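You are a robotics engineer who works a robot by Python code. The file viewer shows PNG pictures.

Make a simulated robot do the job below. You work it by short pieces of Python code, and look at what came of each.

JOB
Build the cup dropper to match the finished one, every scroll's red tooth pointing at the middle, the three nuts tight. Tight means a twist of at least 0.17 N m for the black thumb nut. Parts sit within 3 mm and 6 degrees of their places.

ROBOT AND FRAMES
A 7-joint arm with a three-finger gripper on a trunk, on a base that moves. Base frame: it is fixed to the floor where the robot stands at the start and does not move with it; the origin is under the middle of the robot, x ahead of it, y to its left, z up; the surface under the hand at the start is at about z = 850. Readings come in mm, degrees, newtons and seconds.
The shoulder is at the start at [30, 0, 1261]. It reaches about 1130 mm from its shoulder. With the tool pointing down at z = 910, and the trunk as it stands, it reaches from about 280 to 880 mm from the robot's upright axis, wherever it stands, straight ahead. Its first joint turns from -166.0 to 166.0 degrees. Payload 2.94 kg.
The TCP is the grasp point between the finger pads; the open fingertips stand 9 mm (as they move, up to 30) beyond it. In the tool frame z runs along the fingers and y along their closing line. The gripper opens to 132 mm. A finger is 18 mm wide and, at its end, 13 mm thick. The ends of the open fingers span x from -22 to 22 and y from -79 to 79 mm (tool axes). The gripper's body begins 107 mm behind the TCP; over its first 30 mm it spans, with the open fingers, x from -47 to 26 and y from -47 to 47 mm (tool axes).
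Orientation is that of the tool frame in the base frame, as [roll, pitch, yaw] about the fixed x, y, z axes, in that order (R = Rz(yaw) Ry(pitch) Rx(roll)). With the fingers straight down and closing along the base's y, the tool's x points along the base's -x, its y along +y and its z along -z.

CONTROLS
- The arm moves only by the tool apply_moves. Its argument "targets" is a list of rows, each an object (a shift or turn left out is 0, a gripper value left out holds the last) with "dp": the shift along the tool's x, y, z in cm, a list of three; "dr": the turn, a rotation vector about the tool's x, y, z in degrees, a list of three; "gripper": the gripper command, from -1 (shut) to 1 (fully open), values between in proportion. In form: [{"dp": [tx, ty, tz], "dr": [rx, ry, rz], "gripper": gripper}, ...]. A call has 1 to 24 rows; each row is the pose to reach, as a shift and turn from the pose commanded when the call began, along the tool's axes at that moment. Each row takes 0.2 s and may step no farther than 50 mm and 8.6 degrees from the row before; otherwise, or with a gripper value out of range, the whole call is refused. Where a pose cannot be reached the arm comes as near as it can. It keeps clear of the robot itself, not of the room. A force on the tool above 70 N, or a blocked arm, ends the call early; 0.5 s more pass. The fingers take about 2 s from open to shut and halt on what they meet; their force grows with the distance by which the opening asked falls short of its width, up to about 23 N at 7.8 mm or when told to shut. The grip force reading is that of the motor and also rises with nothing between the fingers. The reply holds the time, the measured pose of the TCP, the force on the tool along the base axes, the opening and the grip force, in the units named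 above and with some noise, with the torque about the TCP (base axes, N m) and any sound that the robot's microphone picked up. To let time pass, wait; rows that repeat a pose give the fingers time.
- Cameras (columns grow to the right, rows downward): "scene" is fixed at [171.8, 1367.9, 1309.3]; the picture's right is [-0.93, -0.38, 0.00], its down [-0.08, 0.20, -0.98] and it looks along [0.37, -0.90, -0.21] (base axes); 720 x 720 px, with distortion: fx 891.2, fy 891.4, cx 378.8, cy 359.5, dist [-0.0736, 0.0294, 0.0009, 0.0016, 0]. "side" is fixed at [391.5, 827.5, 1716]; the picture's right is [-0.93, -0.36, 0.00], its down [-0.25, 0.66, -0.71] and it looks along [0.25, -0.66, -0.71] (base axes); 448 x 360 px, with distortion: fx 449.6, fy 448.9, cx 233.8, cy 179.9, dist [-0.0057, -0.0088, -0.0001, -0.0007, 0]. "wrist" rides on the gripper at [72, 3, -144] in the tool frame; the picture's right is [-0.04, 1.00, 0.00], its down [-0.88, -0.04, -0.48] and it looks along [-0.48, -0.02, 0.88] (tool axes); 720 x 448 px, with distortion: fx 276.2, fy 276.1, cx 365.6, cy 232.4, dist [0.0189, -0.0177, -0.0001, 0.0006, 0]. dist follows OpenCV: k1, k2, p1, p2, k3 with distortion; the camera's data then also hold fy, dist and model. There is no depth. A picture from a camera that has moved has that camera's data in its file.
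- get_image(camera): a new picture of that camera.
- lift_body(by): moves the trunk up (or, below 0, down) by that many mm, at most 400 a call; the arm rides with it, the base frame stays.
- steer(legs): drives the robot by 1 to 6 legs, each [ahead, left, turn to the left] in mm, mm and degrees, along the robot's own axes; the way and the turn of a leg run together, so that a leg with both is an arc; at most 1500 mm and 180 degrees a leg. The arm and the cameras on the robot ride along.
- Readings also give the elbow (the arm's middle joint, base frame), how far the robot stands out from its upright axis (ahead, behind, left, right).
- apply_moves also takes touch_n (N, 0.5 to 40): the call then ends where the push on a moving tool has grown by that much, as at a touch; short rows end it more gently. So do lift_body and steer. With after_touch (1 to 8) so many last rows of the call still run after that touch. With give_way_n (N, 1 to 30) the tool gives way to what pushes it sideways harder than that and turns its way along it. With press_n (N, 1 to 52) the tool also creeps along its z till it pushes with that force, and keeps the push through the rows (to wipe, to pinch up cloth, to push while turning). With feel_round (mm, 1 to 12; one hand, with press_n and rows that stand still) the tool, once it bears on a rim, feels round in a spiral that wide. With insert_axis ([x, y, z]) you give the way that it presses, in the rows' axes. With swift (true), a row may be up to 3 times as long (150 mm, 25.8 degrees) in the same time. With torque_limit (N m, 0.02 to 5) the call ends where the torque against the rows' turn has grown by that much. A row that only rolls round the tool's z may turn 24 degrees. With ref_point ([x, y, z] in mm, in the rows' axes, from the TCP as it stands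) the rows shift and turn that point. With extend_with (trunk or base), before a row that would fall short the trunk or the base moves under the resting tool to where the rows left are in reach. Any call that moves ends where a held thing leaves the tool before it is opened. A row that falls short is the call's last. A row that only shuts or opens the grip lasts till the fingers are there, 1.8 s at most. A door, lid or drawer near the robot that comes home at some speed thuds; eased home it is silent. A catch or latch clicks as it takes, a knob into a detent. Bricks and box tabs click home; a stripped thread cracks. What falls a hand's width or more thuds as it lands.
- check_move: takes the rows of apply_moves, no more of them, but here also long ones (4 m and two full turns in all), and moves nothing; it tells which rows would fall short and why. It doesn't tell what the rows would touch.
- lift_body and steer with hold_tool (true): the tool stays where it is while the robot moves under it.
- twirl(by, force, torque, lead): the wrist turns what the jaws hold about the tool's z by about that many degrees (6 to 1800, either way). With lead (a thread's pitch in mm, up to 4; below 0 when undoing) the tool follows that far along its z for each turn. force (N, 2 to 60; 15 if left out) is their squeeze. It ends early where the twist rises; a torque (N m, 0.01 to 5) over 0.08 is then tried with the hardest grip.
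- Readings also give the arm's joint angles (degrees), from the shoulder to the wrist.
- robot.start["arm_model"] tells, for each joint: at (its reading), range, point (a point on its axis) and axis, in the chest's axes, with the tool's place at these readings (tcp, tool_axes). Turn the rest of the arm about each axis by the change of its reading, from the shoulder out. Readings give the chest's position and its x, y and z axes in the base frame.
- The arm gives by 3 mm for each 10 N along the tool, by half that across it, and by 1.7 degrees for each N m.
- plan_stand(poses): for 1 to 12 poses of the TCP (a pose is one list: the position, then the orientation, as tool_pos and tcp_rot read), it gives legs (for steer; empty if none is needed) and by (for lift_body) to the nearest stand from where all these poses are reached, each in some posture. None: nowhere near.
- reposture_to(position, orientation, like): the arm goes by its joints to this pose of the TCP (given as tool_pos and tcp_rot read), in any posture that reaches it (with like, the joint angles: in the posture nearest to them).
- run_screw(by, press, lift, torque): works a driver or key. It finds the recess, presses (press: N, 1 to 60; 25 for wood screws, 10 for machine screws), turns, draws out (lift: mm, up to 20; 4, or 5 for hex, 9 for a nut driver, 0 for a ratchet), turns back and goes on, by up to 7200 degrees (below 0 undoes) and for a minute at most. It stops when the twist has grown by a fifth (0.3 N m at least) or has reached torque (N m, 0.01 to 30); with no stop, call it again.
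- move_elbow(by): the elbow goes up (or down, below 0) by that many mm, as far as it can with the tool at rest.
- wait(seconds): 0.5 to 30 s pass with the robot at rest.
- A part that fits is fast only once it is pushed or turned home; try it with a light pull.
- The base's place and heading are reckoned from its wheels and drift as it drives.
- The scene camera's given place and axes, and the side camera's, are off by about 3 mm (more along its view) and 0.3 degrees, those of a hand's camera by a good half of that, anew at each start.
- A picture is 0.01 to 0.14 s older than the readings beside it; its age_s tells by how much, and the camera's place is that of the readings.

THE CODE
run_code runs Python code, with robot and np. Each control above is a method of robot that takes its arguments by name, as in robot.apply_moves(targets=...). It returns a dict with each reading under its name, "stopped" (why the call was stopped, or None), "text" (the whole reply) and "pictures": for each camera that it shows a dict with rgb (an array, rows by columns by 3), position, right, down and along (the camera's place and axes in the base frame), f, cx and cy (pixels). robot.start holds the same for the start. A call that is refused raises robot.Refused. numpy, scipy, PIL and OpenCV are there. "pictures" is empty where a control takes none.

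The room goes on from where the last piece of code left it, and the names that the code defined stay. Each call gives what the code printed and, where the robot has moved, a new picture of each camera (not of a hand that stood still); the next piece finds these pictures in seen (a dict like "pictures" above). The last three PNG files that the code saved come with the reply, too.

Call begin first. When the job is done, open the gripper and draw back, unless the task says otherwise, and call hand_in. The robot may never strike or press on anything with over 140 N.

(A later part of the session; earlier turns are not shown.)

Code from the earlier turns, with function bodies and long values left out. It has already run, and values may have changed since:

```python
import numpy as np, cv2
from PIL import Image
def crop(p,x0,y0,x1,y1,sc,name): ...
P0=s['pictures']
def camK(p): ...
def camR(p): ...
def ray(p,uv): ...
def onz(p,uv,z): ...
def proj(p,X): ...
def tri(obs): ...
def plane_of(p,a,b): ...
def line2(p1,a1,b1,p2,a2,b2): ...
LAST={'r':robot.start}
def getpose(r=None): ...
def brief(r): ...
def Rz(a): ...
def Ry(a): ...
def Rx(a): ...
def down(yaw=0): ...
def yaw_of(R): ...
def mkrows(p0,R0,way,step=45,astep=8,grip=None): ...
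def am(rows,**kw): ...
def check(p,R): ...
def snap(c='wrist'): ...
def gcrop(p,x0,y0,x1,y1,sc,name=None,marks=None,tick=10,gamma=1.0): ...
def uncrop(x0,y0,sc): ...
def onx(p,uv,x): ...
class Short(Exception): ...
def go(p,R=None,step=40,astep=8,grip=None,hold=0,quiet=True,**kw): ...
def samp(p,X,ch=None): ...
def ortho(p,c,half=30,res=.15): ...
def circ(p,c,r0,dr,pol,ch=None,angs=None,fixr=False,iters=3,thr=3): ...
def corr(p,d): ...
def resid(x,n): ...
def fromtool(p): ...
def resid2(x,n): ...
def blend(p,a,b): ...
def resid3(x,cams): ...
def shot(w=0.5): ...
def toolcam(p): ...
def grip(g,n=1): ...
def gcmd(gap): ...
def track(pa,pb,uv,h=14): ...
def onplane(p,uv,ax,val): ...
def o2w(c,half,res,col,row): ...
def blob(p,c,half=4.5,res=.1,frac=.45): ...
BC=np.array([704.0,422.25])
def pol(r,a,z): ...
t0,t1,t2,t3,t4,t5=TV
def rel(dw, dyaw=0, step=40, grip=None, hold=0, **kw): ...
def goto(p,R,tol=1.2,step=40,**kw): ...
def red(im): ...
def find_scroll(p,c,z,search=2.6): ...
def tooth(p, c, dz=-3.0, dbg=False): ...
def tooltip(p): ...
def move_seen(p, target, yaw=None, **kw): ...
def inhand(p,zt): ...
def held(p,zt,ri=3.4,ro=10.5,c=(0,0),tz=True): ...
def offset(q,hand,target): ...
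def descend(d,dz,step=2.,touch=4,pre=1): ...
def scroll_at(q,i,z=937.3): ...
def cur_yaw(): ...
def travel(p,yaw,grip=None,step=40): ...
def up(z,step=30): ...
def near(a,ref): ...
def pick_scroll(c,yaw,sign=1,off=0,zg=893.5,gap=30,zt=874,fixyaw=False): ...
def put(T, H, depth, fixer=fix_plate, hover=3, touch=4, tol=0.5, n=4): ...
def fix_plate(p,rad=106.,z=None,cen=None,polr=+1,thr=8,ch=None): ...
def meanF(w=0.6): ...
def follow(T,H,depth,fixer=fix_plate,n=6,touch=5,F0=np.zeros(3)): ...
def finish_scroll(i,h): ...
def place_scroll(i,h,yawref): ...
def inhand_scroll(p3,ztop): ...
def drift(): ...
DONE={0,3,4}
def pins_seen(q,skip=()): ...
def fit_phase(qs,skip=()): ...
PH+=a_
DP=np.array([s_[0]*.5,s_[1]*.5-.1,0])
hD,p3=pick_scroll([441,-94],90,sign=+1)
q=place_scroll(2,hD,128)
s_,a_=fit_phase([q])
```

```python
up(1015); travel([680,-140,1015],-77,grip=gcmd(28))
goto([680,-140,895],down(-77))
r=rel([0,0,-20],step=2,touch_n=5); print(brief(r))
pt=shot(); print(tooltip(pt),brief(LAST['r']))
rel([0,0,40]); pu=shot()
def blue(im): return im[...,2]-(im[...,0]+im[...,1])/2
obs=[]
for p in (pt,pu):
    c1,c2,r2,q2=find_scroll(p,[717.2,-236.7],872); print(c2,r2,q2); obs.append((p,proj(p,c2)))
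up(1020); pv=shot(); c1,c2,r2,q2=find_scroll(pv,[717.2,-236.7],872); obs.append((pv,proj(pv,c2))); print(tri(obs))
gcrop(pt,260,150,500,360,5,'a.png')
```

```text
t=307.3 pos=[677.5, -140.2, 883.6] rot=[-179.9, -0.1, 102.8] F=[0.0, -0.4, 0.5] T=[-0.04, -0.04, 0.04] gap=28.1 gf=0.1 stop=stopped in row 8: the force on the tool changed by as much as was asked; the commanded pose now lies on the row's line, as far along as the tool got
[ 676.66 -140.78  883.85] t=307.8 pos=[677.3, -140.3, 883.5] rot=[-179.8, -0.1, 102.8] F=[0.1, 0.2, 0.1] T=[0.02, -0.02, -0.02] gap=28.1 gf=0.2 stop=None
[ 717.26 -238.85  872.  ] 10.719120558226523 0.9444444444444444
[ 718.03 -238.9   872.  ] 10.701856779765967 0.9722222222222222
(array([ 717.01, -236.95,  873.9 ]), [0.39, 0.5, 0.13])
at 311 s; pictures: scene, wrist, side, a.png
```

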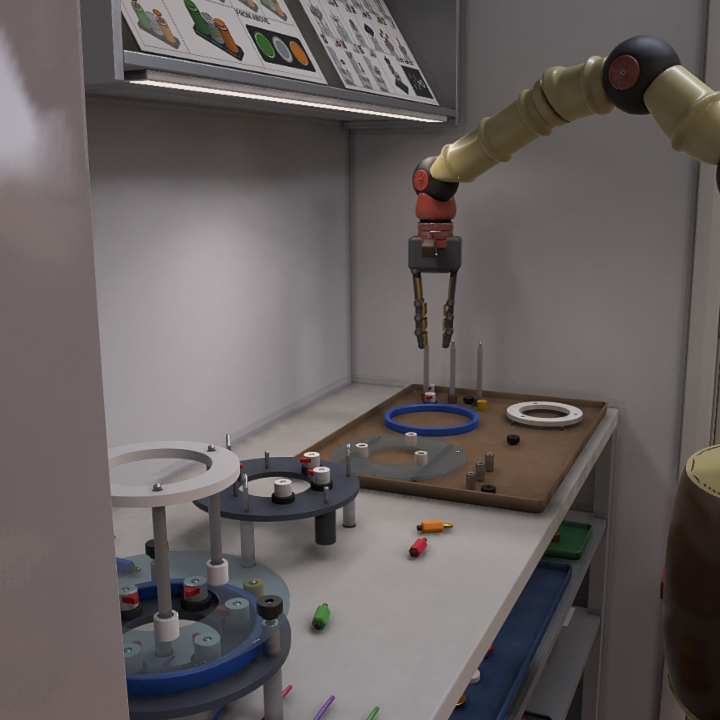

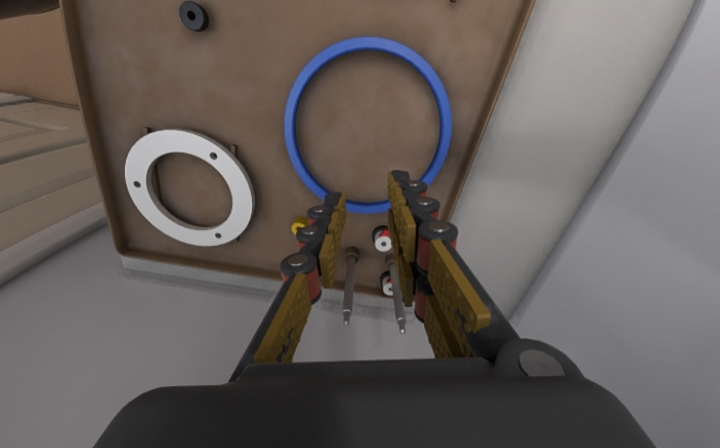

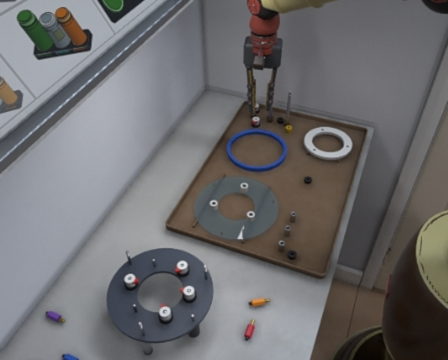

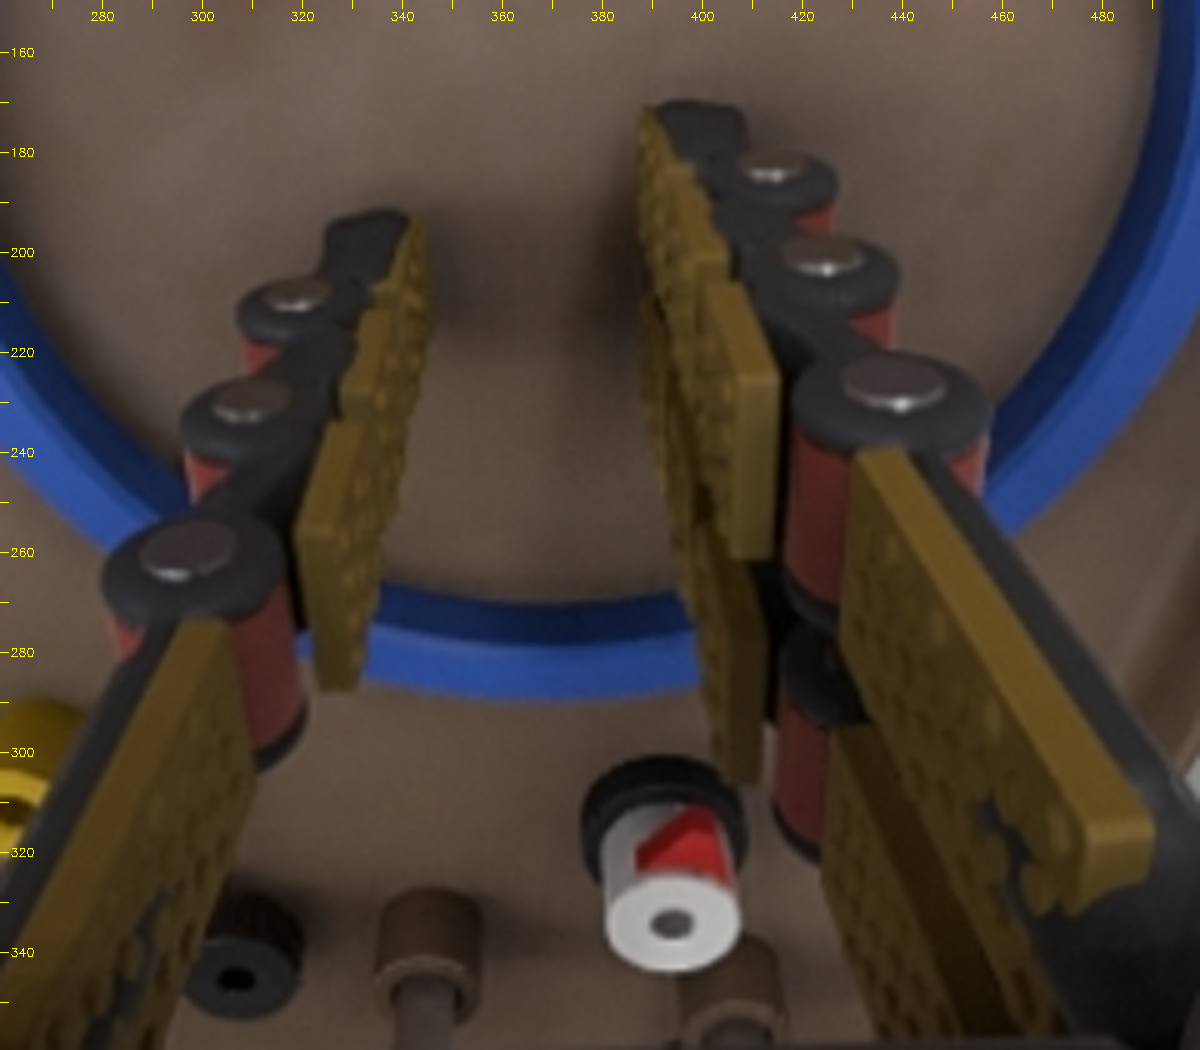

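```python
go([712,-205,1015],down(-77)); goto([712,-205,916],down(-77))
go([717,-225,916],down(-77),step=15)
hE,p3=pick_scroll([717,-237],-77,sign=+1,off=13,gap=28)
rel([0,30,0],step=15)
gcrop(p3,325,160,410,270,6,'a.png')
```

```text
seen [ 716.52 -236.21  874.  ] 10.6 0.9583333333333334 tooth 88.375 yaw -78.625
t=320.6 pos=[717.4, -235.8, 894.9] rot=[179.6, 0.2, 101.9] F=[-0.7, -0.1, -0.2] T=[0.01, 0.0, 0.0] gap=28.1 gf=0.0 stop=None
t=322.4 pos=[717.7, -235.7, 894.4] rot=[179.6, 0.1, 101.9] F=[-0.2, -0.7, -0.4] T=[0.02, -0.05, 0.0] gap=19.6 gf=23.1 stop=None
in hand (array([-0.37,  0.68, 20.41]), np.float64(3.4106515518744165), array([-0.14,  0.49, 20.41]), np.float64(10.47899032062503), 0.8333333333333334) tooth in tool 10.5 gap 19.6
at 325 s; pictures: scene, wrist, side, a.png
```

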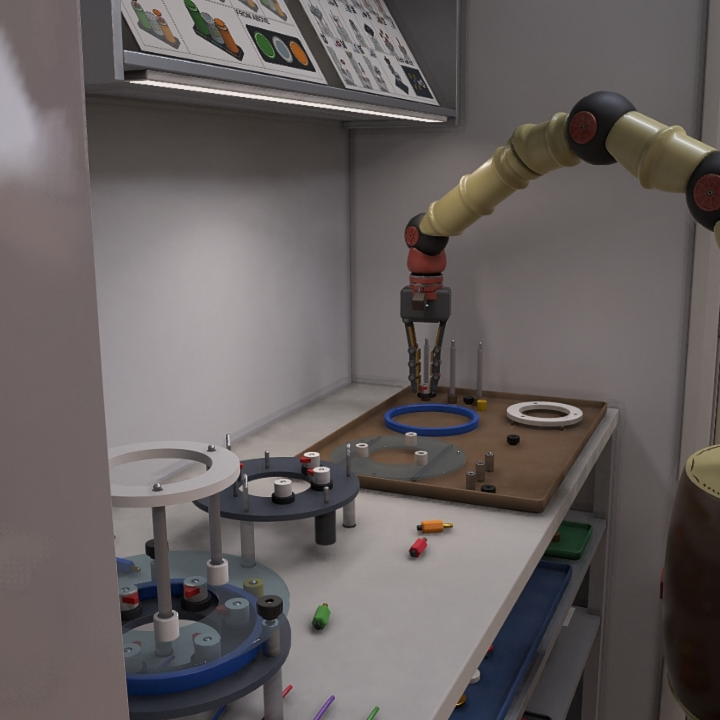

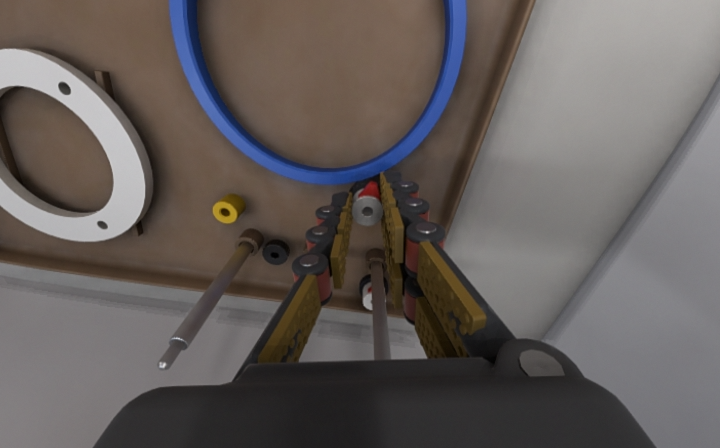

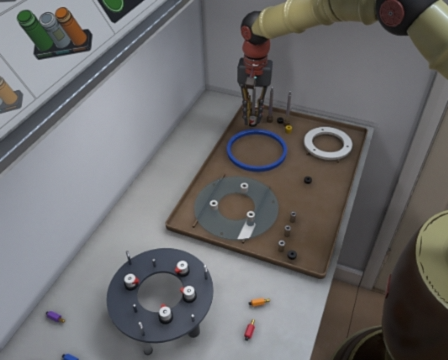

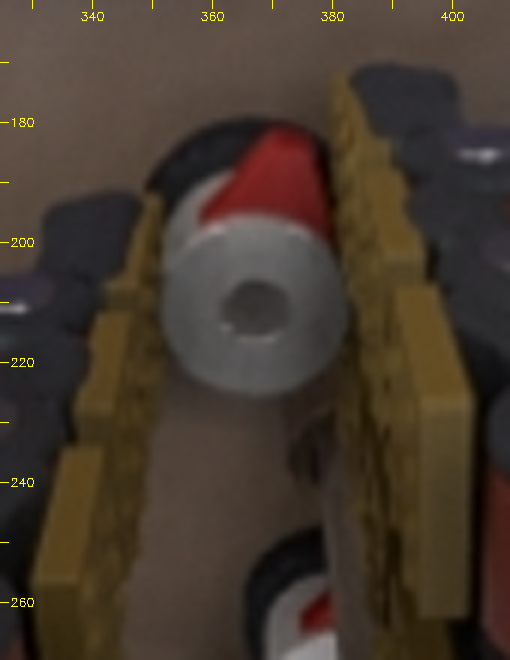

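```python
def ease(n=3,F0=np.zeros(3),tol=.8):
    for it in range(n):
        F=meanF(1.0)-F0
        if np.hypot(F[0],F[1])<tol: break
        c=np.clip(F[:2]*.25,-.7,.7); rel([c[0],c[1],0],hold=1)
    print('  eased',F)
def finish_scroll(i,h):
    T=pol(62,PH+60*i,939)+DP
    ok,d,q=put(T,h['H'],23)
    if d[2]<19.5: d,q=follow(T,h['H'],23,n=4)
    if d[2]>19.5:
        if d[2]<21: r=descend([0,0],4,step=.5,touch=4,pre=0); print(brief(r))
        ease()
        p=shot(); q=fix_plate(p); print('  before release',scroll_at(q,i))
        grip(gcmd(31),3); rel([0,0,28],step=10)
        p=shot(); q=fix_plate(p); print('result',scroll_at(q,i))
    else: raise Short('NOT SEATED')
    return q
hE['t']=11.8; hE['H'][1]=.58
q=place_scroll(5,hE,-40); DONE.add(5)
for i in (0,3,4,2,5): print(i,scroll_at(q,i))
s_,a_=fit_phase([q])
Image.fromarray(ortho(q,[BC[0],BC[1],937.3],90,.18)).save('a.png')
```

```text
yaw -40.63005258476608
  off [-0.28  0.08 -7.27] (array([ 0.49,  0.33, -0.1 ]), 0.1, 0.83)
  off [ 1.13 -0.51 -4.33] (array([ 0.47,  0.28, -0.25]), 0.09, 0.82)
  off [-0.22  0.67 -2.95] (array([ 0.57,  1.34, -0.12]), 0.05, 0.81)
  in [ 1.03 -0.72 -0.48] t=338.1 pos=[740.4, 373.0, 982.1] rot=[-179.9, 0.0, 139.3] F=[1.2, -0.7, 1.0] T=[-0.02, -0.05, 0.0] gap=19.6 gf=22.6 stop=None stopped in row 8: the force on the tool changed by as much as was asked; the commanded pose now lies on the row's line, as far along as the tool got
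  F [ 2.  -0.8  1.1] off [ 1.23 -0.84 -0.68]
  F [ 3.1 -1.   1.1] off [ 0.03 -0.91 19.08]
  F [-0.6  0.6 -0.2] off [-0.52  0.02 21.93]
  eased [0.4 0.  0.6]
  before release (array([ 0.84, -0.63,  0.  ]), np.float64(10.6), 0.89, array([-1.07, -1.07, -1.32, -1.32]))
result (array([ 0.15, -0.14,  0.  ]), np.float64(10.72), 0.88, array([-0.82, -1.32, -1.32, -1.57]))
0 (array([ 0.04, -0.05,  0.  ]), np.float64(10.61), 1.0, array([-0.57, -0.07,  0.43,  0.43]))
3 (array([0.22, 0.08, 0.  ]), np.float64(10.46), 1.0, array([-3.07, -3.07, -3.07, -3.32]))
4 (array([ 0.16, -0.6 ,  0.  ]), np.float64(10.42), 1.0, array([-1.07, -1.32, -1.32, -1.57]))
2 (array([1.97, 1.  , 0.  ]), np.float64(10.81), 0.26, array([ -87.53, -100.31, -114.31, -123.42]))
5 (array([ 0.15, -0.14,  0.  ]), np.float64(10.72), 0.88, array([-0.82, -1.32, -1.32, -1.57]))
  pins shift [-0.23 -0.29] turn 0.08 n 5 rms 0.19
at 353 s; pictures: scene, wrist, side, a.png
```

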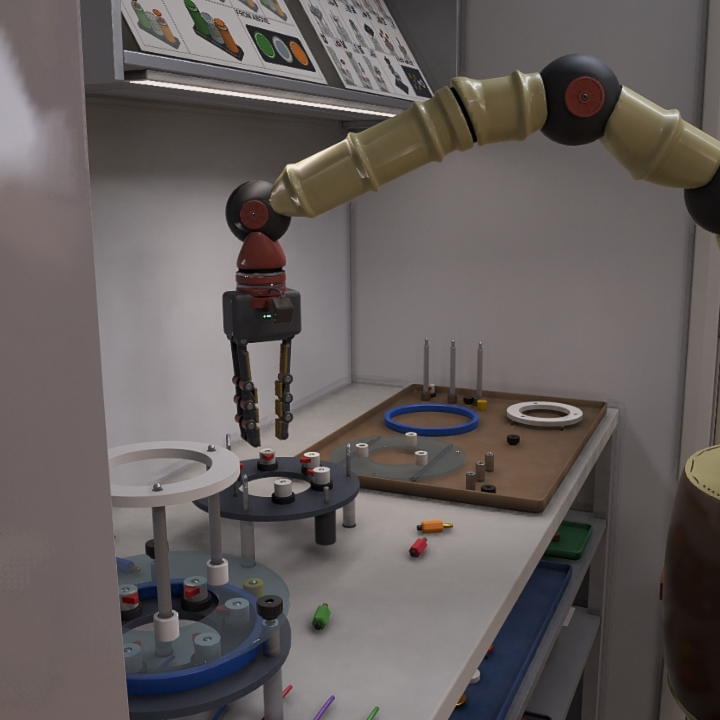

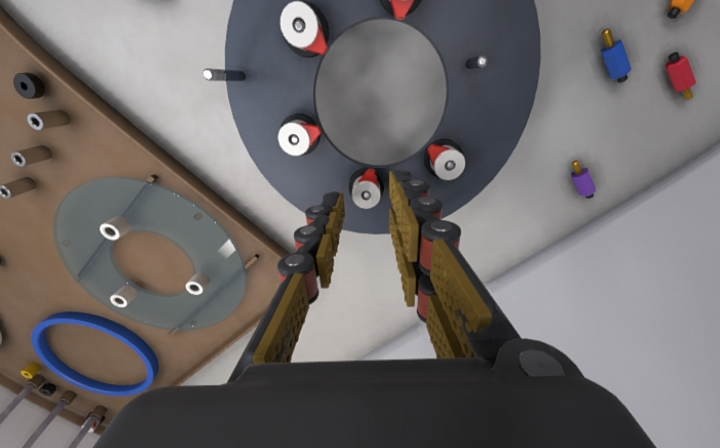

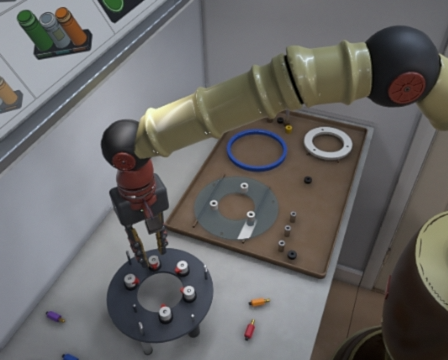

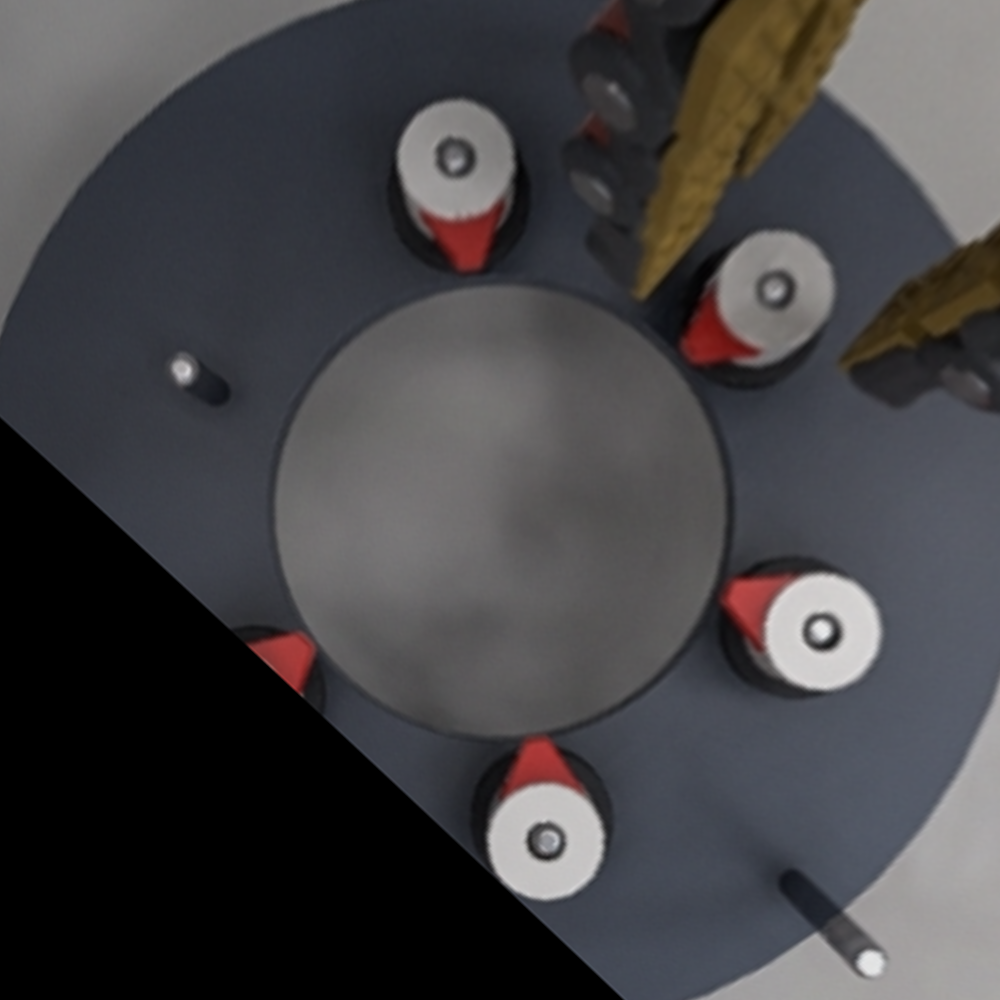

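```python
up(1015); travel([720,-150,1020],-90,grip=gcmd(28))
go([741,-230,1020],down(-90)); ca=shot()
go([741,-290,1020],down(-90),step=20); cb=shot(); print(brief(LAST['r']))
for p in (ca,cb): print(find_scroll(p,[741.5,-304.3],874))
ims=[]
for z in (860,866):
    ims.append(np.hstack([ortho(p,[735,-305,z],60,.25) for p in (t4,ca,cb)]))
im=np.vstack(ims)
Image.fromarray(im).save('a.png')
```

```text
t=361.9 pos=[741.4, -288.7, 1017.6] rot=[179.9, 0.1, 90.6] F=[-0.5, -0.4, -0.1] T=[0.01, -0.01, 0.04] gap=27.9 gf=0.1 stop=None
(array([ 741.01, -304.73,  874.  ]), array([ 741.01, -304.59,  874.  ]), np.float64(10.610330921697367), 0.5277777777777778)
(array([ 740.08, -303.66,  874.  ]), array([ 740.03, -303.77,  874.  ]), np.float64(10.570420519602152), 0.8472222222222222)
at 362 s; pictures: scene, wrist, side, a.png
```

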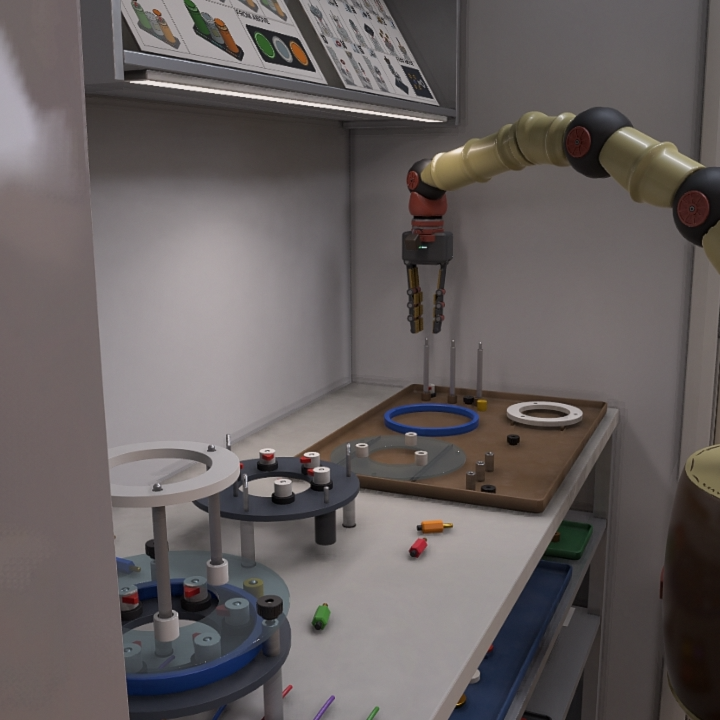

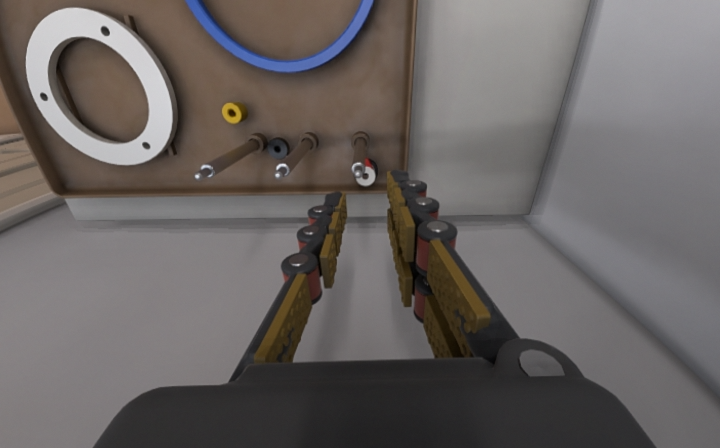

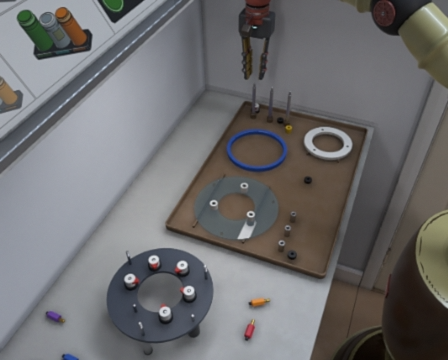

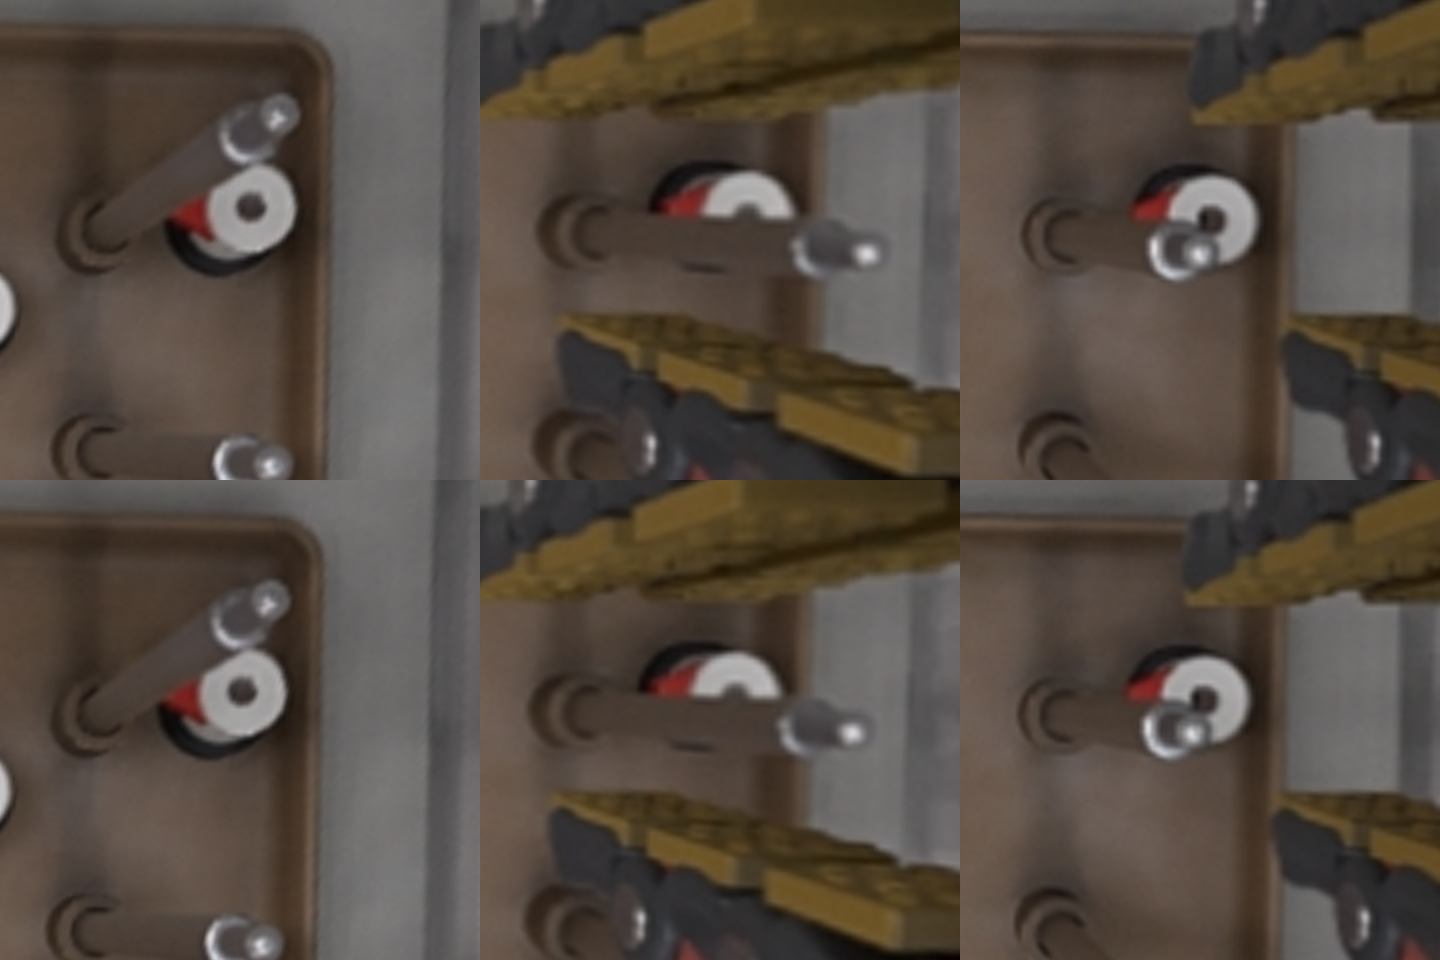

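```python
RF=Rx(-6)@down(-90); zt=RF[:,2]
Gp=np.array([740.5,-304,870.5]); TF=Gp-26*zt
goto(TF-120*zt,RF); print(brief(LAST['r']))
r=go(TF-25*zt,RF,step=6,touch_n=5); print(brief(r))
p=shot(); c1,c2,r2,q2=find_scroll(p,Gp,874); print(c2,r2,q2,tooltip(p),TF-25*zt)
gcrop(p,300,130,440,280,7,'a.png')
```

```text
t=364.9 pos=[740.1, -288.3, 1015.1] rot=[-179.9, 5.9, 90.2] F=[-0.2, 0.1, -0.4] T=[0.0, 0.02, 0.01] gap=27.9 gf=0.0 stop=None
t=369.1 pos=[741.7, -299.7, 920.3] rot=[179.6, 6.1, 89.7] F=[-0.4, -0.6, 0.6] T=[0.0, 0.01, -0.04] gap=27.9 gf=0.1 stop=None
[ 751.42 -311.17  874.  ] 9.829548949155186 0.4583333333333333 [ 740.71 -300.    920.41] [ 740.5  -298.67  921.22]
at 370 s; pictures: scene, wrist, side, a.png
```

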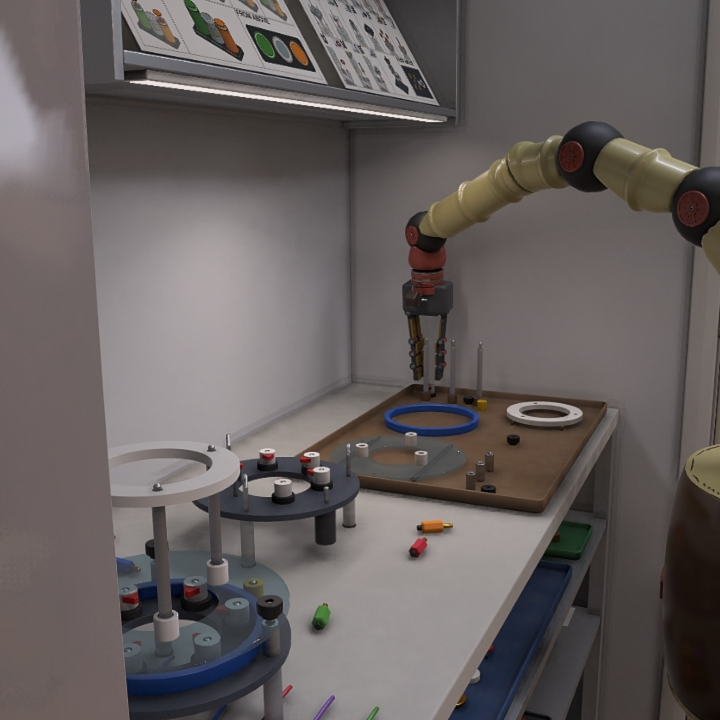

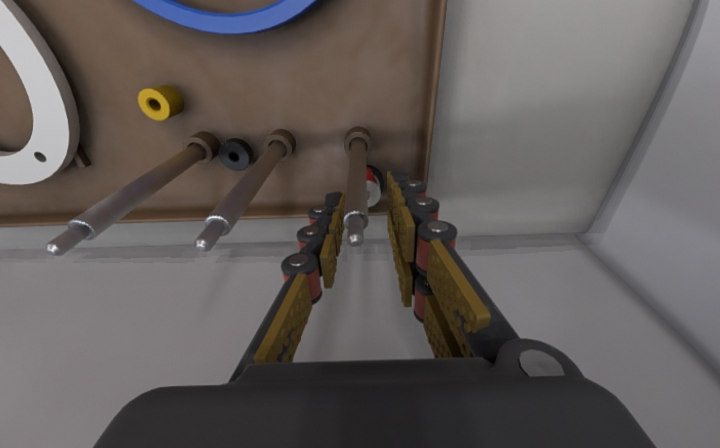

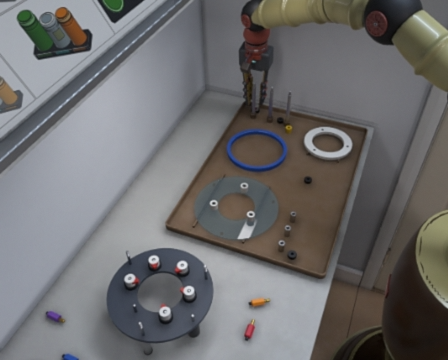

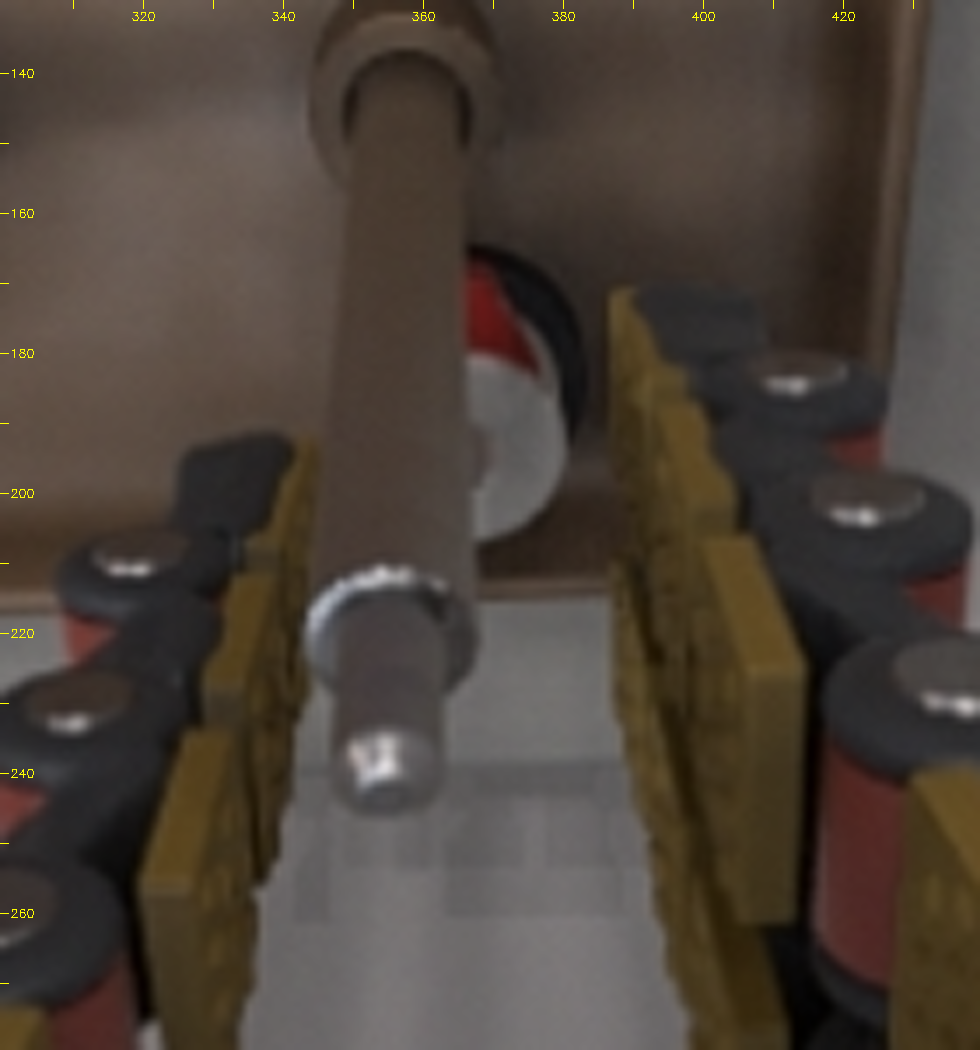

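```python
c2,r2,e2,q2=circ(p,[740.5,-304,874],10.5,2,-1,ch=2,angs=np.arange(-70,71,4),fixr=True); print(c2,e2,q2)
Gp=np.array([c2[0],c2[1],869.]); TF=Gp-26*zt
d=TF-tooltip(p); print(d)
p0,R0=getpose()
r=am(mkrows(p0,R0,[(p0+d-12*zt,RF),(p0+d,RF)],step=2),touch_n=4); print(brief(r))
p=shot(); print(tooltip(p),TF,circ(p,[740.5,-304,874],10.5,2,-1,ch=2,angs=np.arange(-70,71,4),fixr=True),brief(LAST['r']))
gcrop(p,300,130,440,280,7,'a.png')
```

```text
[ 741.15 -303.3   874.  ] 0.14982246091582052 0.8888888888888888
[  0.45  -0.58 -25.55]
t=373.0 pos=[740.6, -301.3, 899.5] rot=[179.9, 6.1, 90.2] F=[0.6, 0.7, 1.5] T=[0.02, -0.01, 0.05] gap=27.9 gf=0.0 stop=stopped in row 13: the force on the tool changed by as much as was asked; the commanded pose now lies on the row's line, as far along as the tool got
[ 740.27 -301.36  899.59] [ 741.15 -300.58  894.86] (array([ 740.33, -304.07,  874.  ]), 10.5, 0.1478935252318685, 0.9444444444444444) t=373.5 pos=[740.6, -301.3, 899.5] rot=[179.9, 6.1, 90.2] F=[0.3, 0.3, 1.1] T=[-0.01, -0.01, 0.01] gap=27.9 gf=0.0 stop=None
at 373 s; pictures: scene, wrist, side, a.png
```

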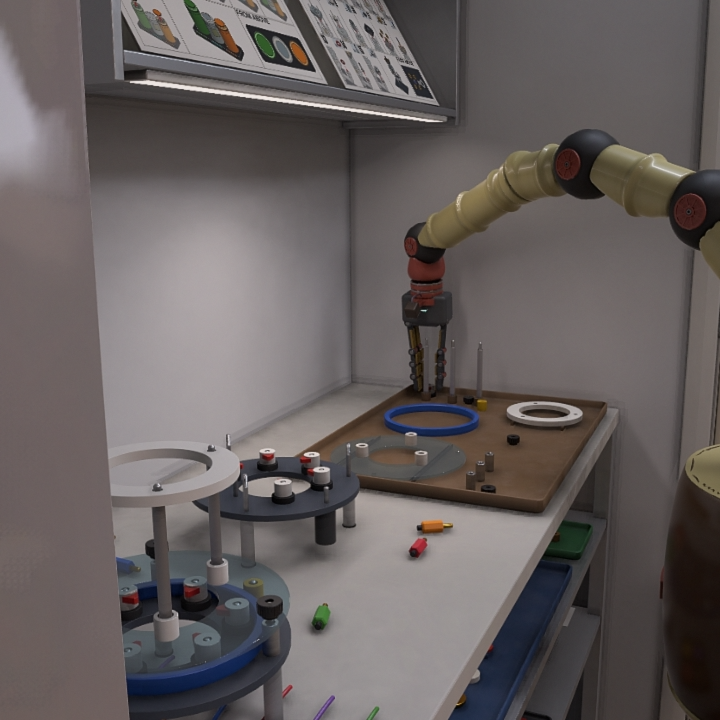

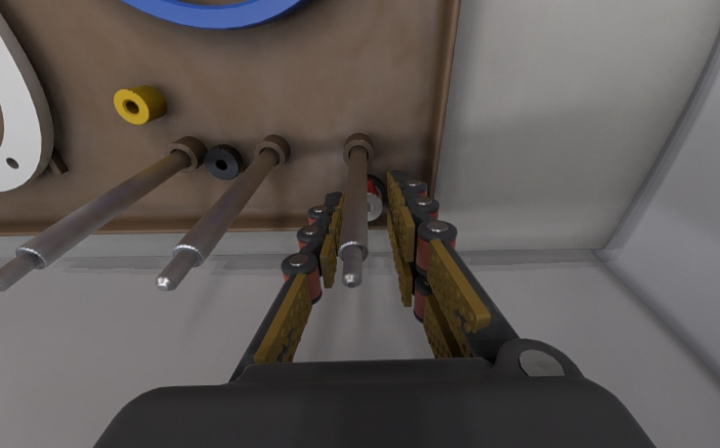

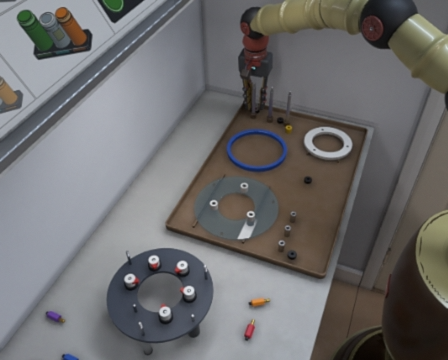

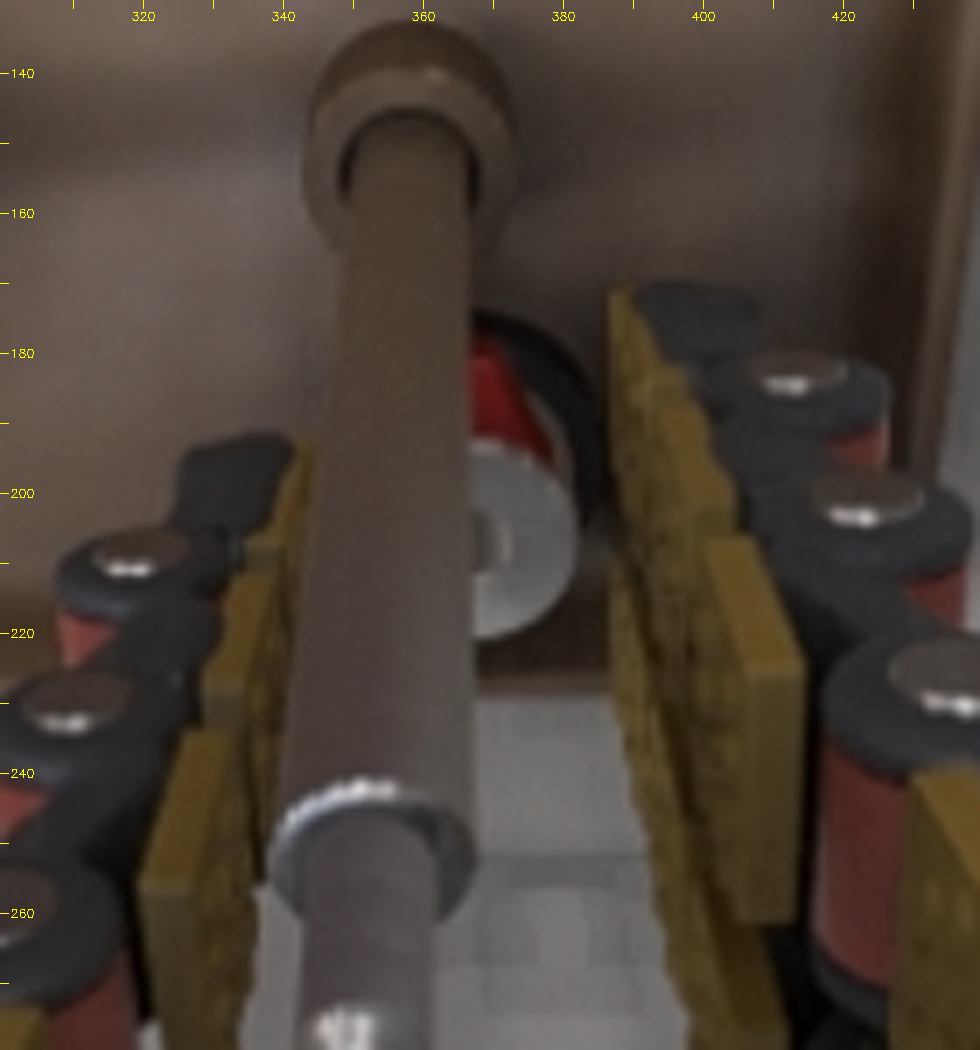

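```python
rel([0,.5,.6]); print(brief(LAST['r']))
r=grip(gcmd(13),4); print(brief(r))
p1=shot()
r=rel(-10*zt,step=3); p2=shot(); print(brief(LAST['r']))
Image.fromarray(np.hstack([gcrop(q,325,160,410,270,6) for q in (p1,p2)])).save('a.png')
```

```text
t=373.8 pos=[740.2, -301.1, 899.5] rot=[179.9, 6.1, 90.2] F=[0.5, -0.1, 0.8] T=[-0.01, -0.03, 0.01] gap=27.9 gf=0.3 stop=None
t=375.4 pos=[740.8, -300.2, 899.6] rot=[-179.7, 6.0, 90.1] F=[0.8, 0.5, 0.3] T=[0.01, 0.01, 0.0] gap=19.4 gf=17.7 stop=None
t=377.5 pos=[742.0, -299.0, 909.9] rot=[-179.7, 6.0, 90.1] F=[-0.4, 0.1, -0.6] T=[0.02, -0.02, 0.02] gap=19.4 gf=17.8 stop=None
at 378 s; pictures: scene, wrist, side, a.png
```

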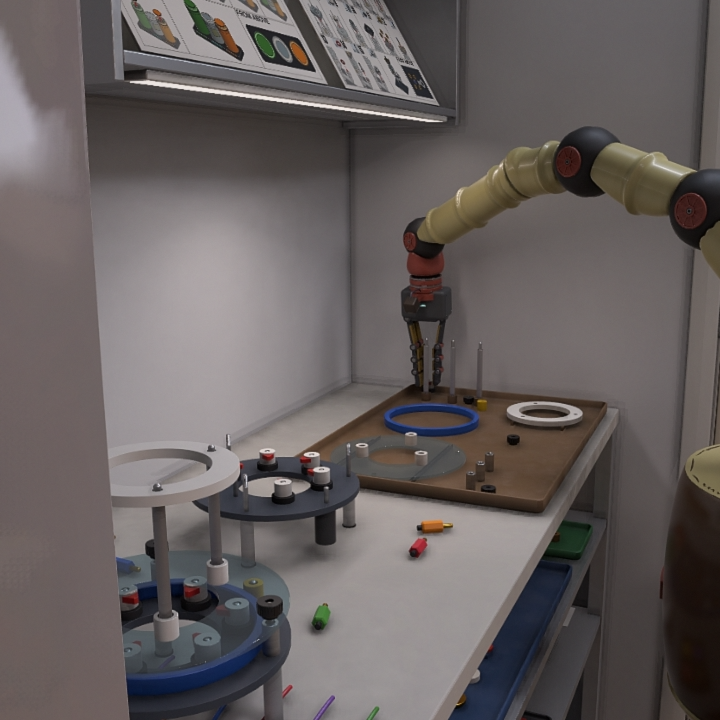

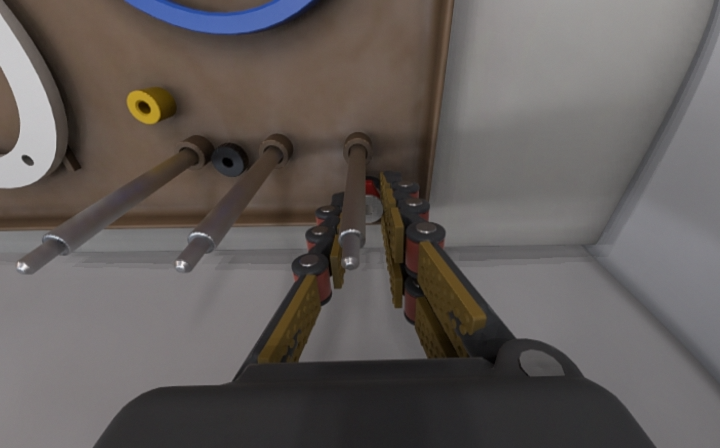

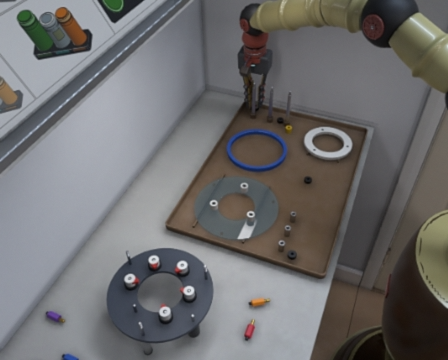

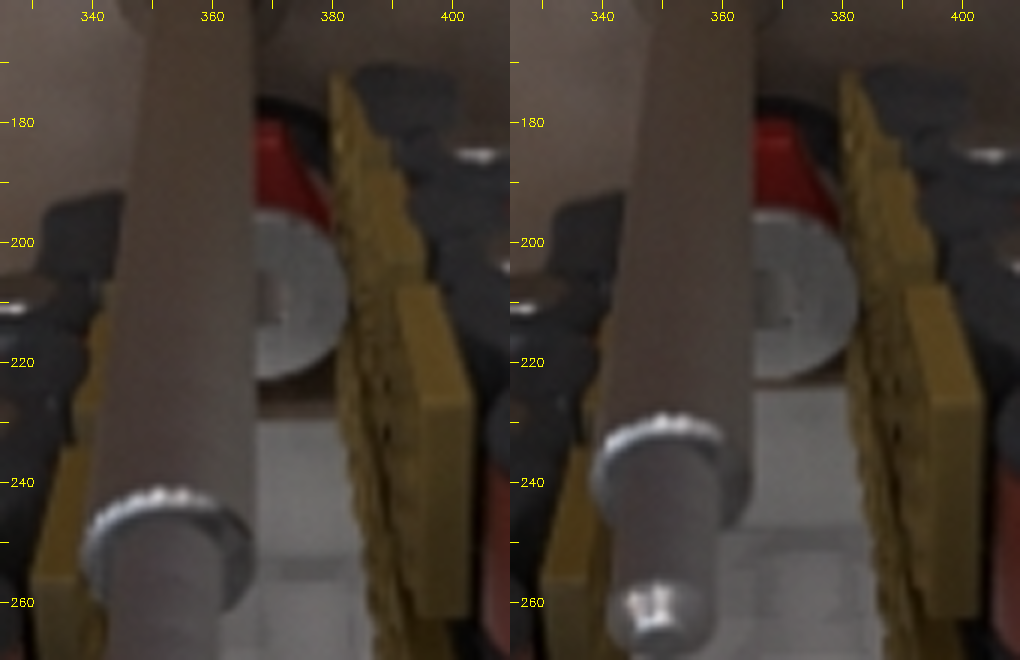

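```python
p0,R0=getpose()
r=go([p0[0],p0[1],1036],RF,step=8,touch_n=5); print(brief(r)); assert not r['stopped']
go([720,-200,1030],RF,step=20)
go([560,-20,960],RF,step=30); 
p3=shot(); print(brief(LAST['r']))
tc=toolcam(p3); print(held(p3,25.5))
gcrop(p3,325,160,410,270,6,'a.png')
```

```text
t=383.1 pos=[742.4, -299.3, 1035.0] rot=[179.6, 6.2, 90.1] F=[0.3, -0.3, 0.4] T=[0.01, 0.0, -0.01] gap=19.4 gf=18.0 stop=None
t=388.3 pos=[559.7, -21.4, 962.2] rot=[179.6, 6.3, 89.9] F=[0.6, -1.1, -0.5] T=[-0.01, 0.01, -0.02] gap=19.4 gf=17.3 stop=None
(array([-1.51,  0.78, 25.5 ]), np.float64(3.365186665104699), array([-1.29,  0.64, 25.5 ]), np.float64(10.138590262456942), 0.9722222222222222)
at 388 s; pictures: scene, wrist, side, a.png
```

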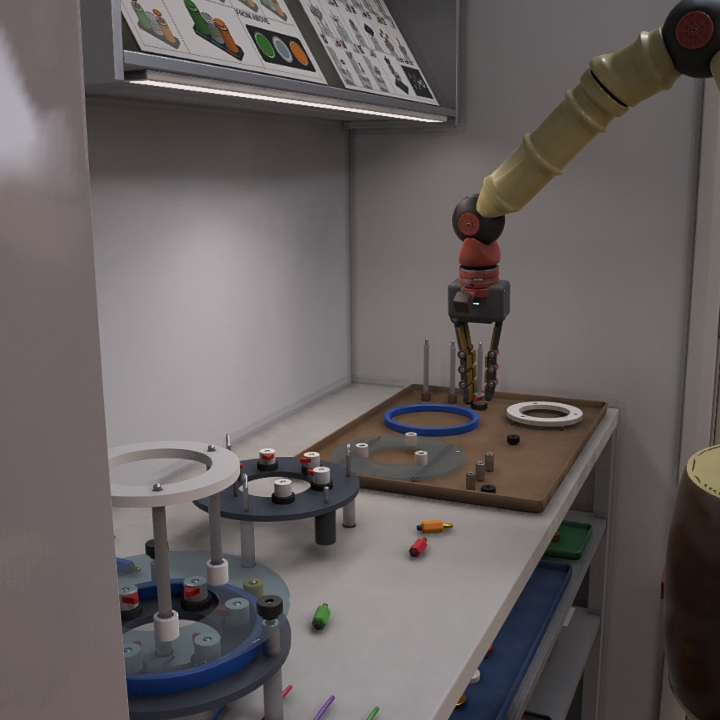

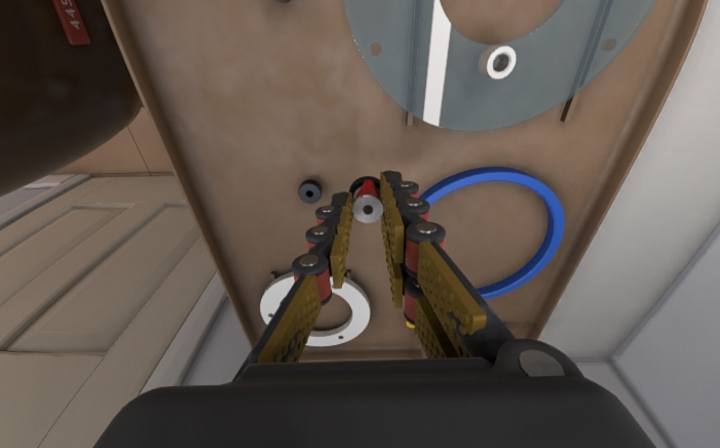

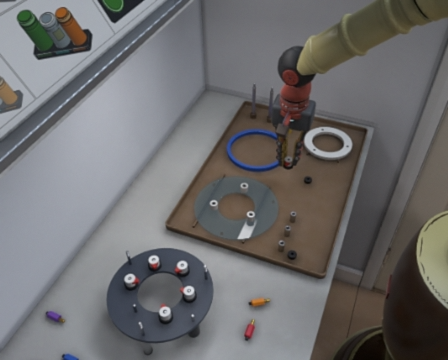

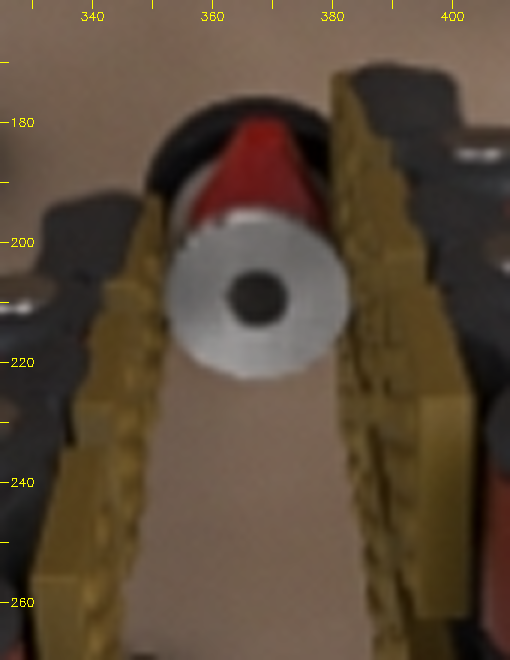

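```python
go([470,30,940],RF); goto([470,30,908],RF)
r=rel([0,0,-14],step=1,touch_n=3.5); print(brief(r))
grip(gcmd(31),3); rel([0,0,20],step=10)
hF,p3=pick_scroll([470,26.5],-90,sign=+1)
gcrop(p3,325,160,410,270,6,'a.png')
```

```text
t=395.6 pos=[469.2, 30.2, 898.9] rot=[179.9, 6.2, 90.0] F=[0.2, -0.6, 2.1] T=[-0.04, -0.01, -0.02] gap=19.4 gf=17.8 stop=stopped in row 12: the force on the tool changed by as much as was asked; the commanded pose now lies on the row's line, as far along as the tool got
seen [469.94  26.85 874.  ] 10.55 0.9027777777777778 tooth 87.0 yaw -93.0
t=401.3 pos=[470.3, 25.9, 893.8] rot=[179.8, -0.1, 87.0] F=[0.0, 0.8, 0.0] T=[0.01, 0.02, 0.0] gap=30.7 gf=0.1 stop=None
t=403.2 pos=[470.4, 25.8, 894.1] rot=[179.8, -0.1, 87.0] F=[-0.3, 0.4, -0.4] T=[-0.02, 0.04, -0.01] gap=19.2 gf=23.1 stop=None
in hand (array([-0.41,  0.82, 20.37]), np.float64(3.426525341303594), array([-0.2 ,  0.84, 20.37]), np.float64(10.459859952828324), 0.875) tooth in tool -0.625 gap 19.2
at 405 s; pictures: scene, wrist, side, a.png
```

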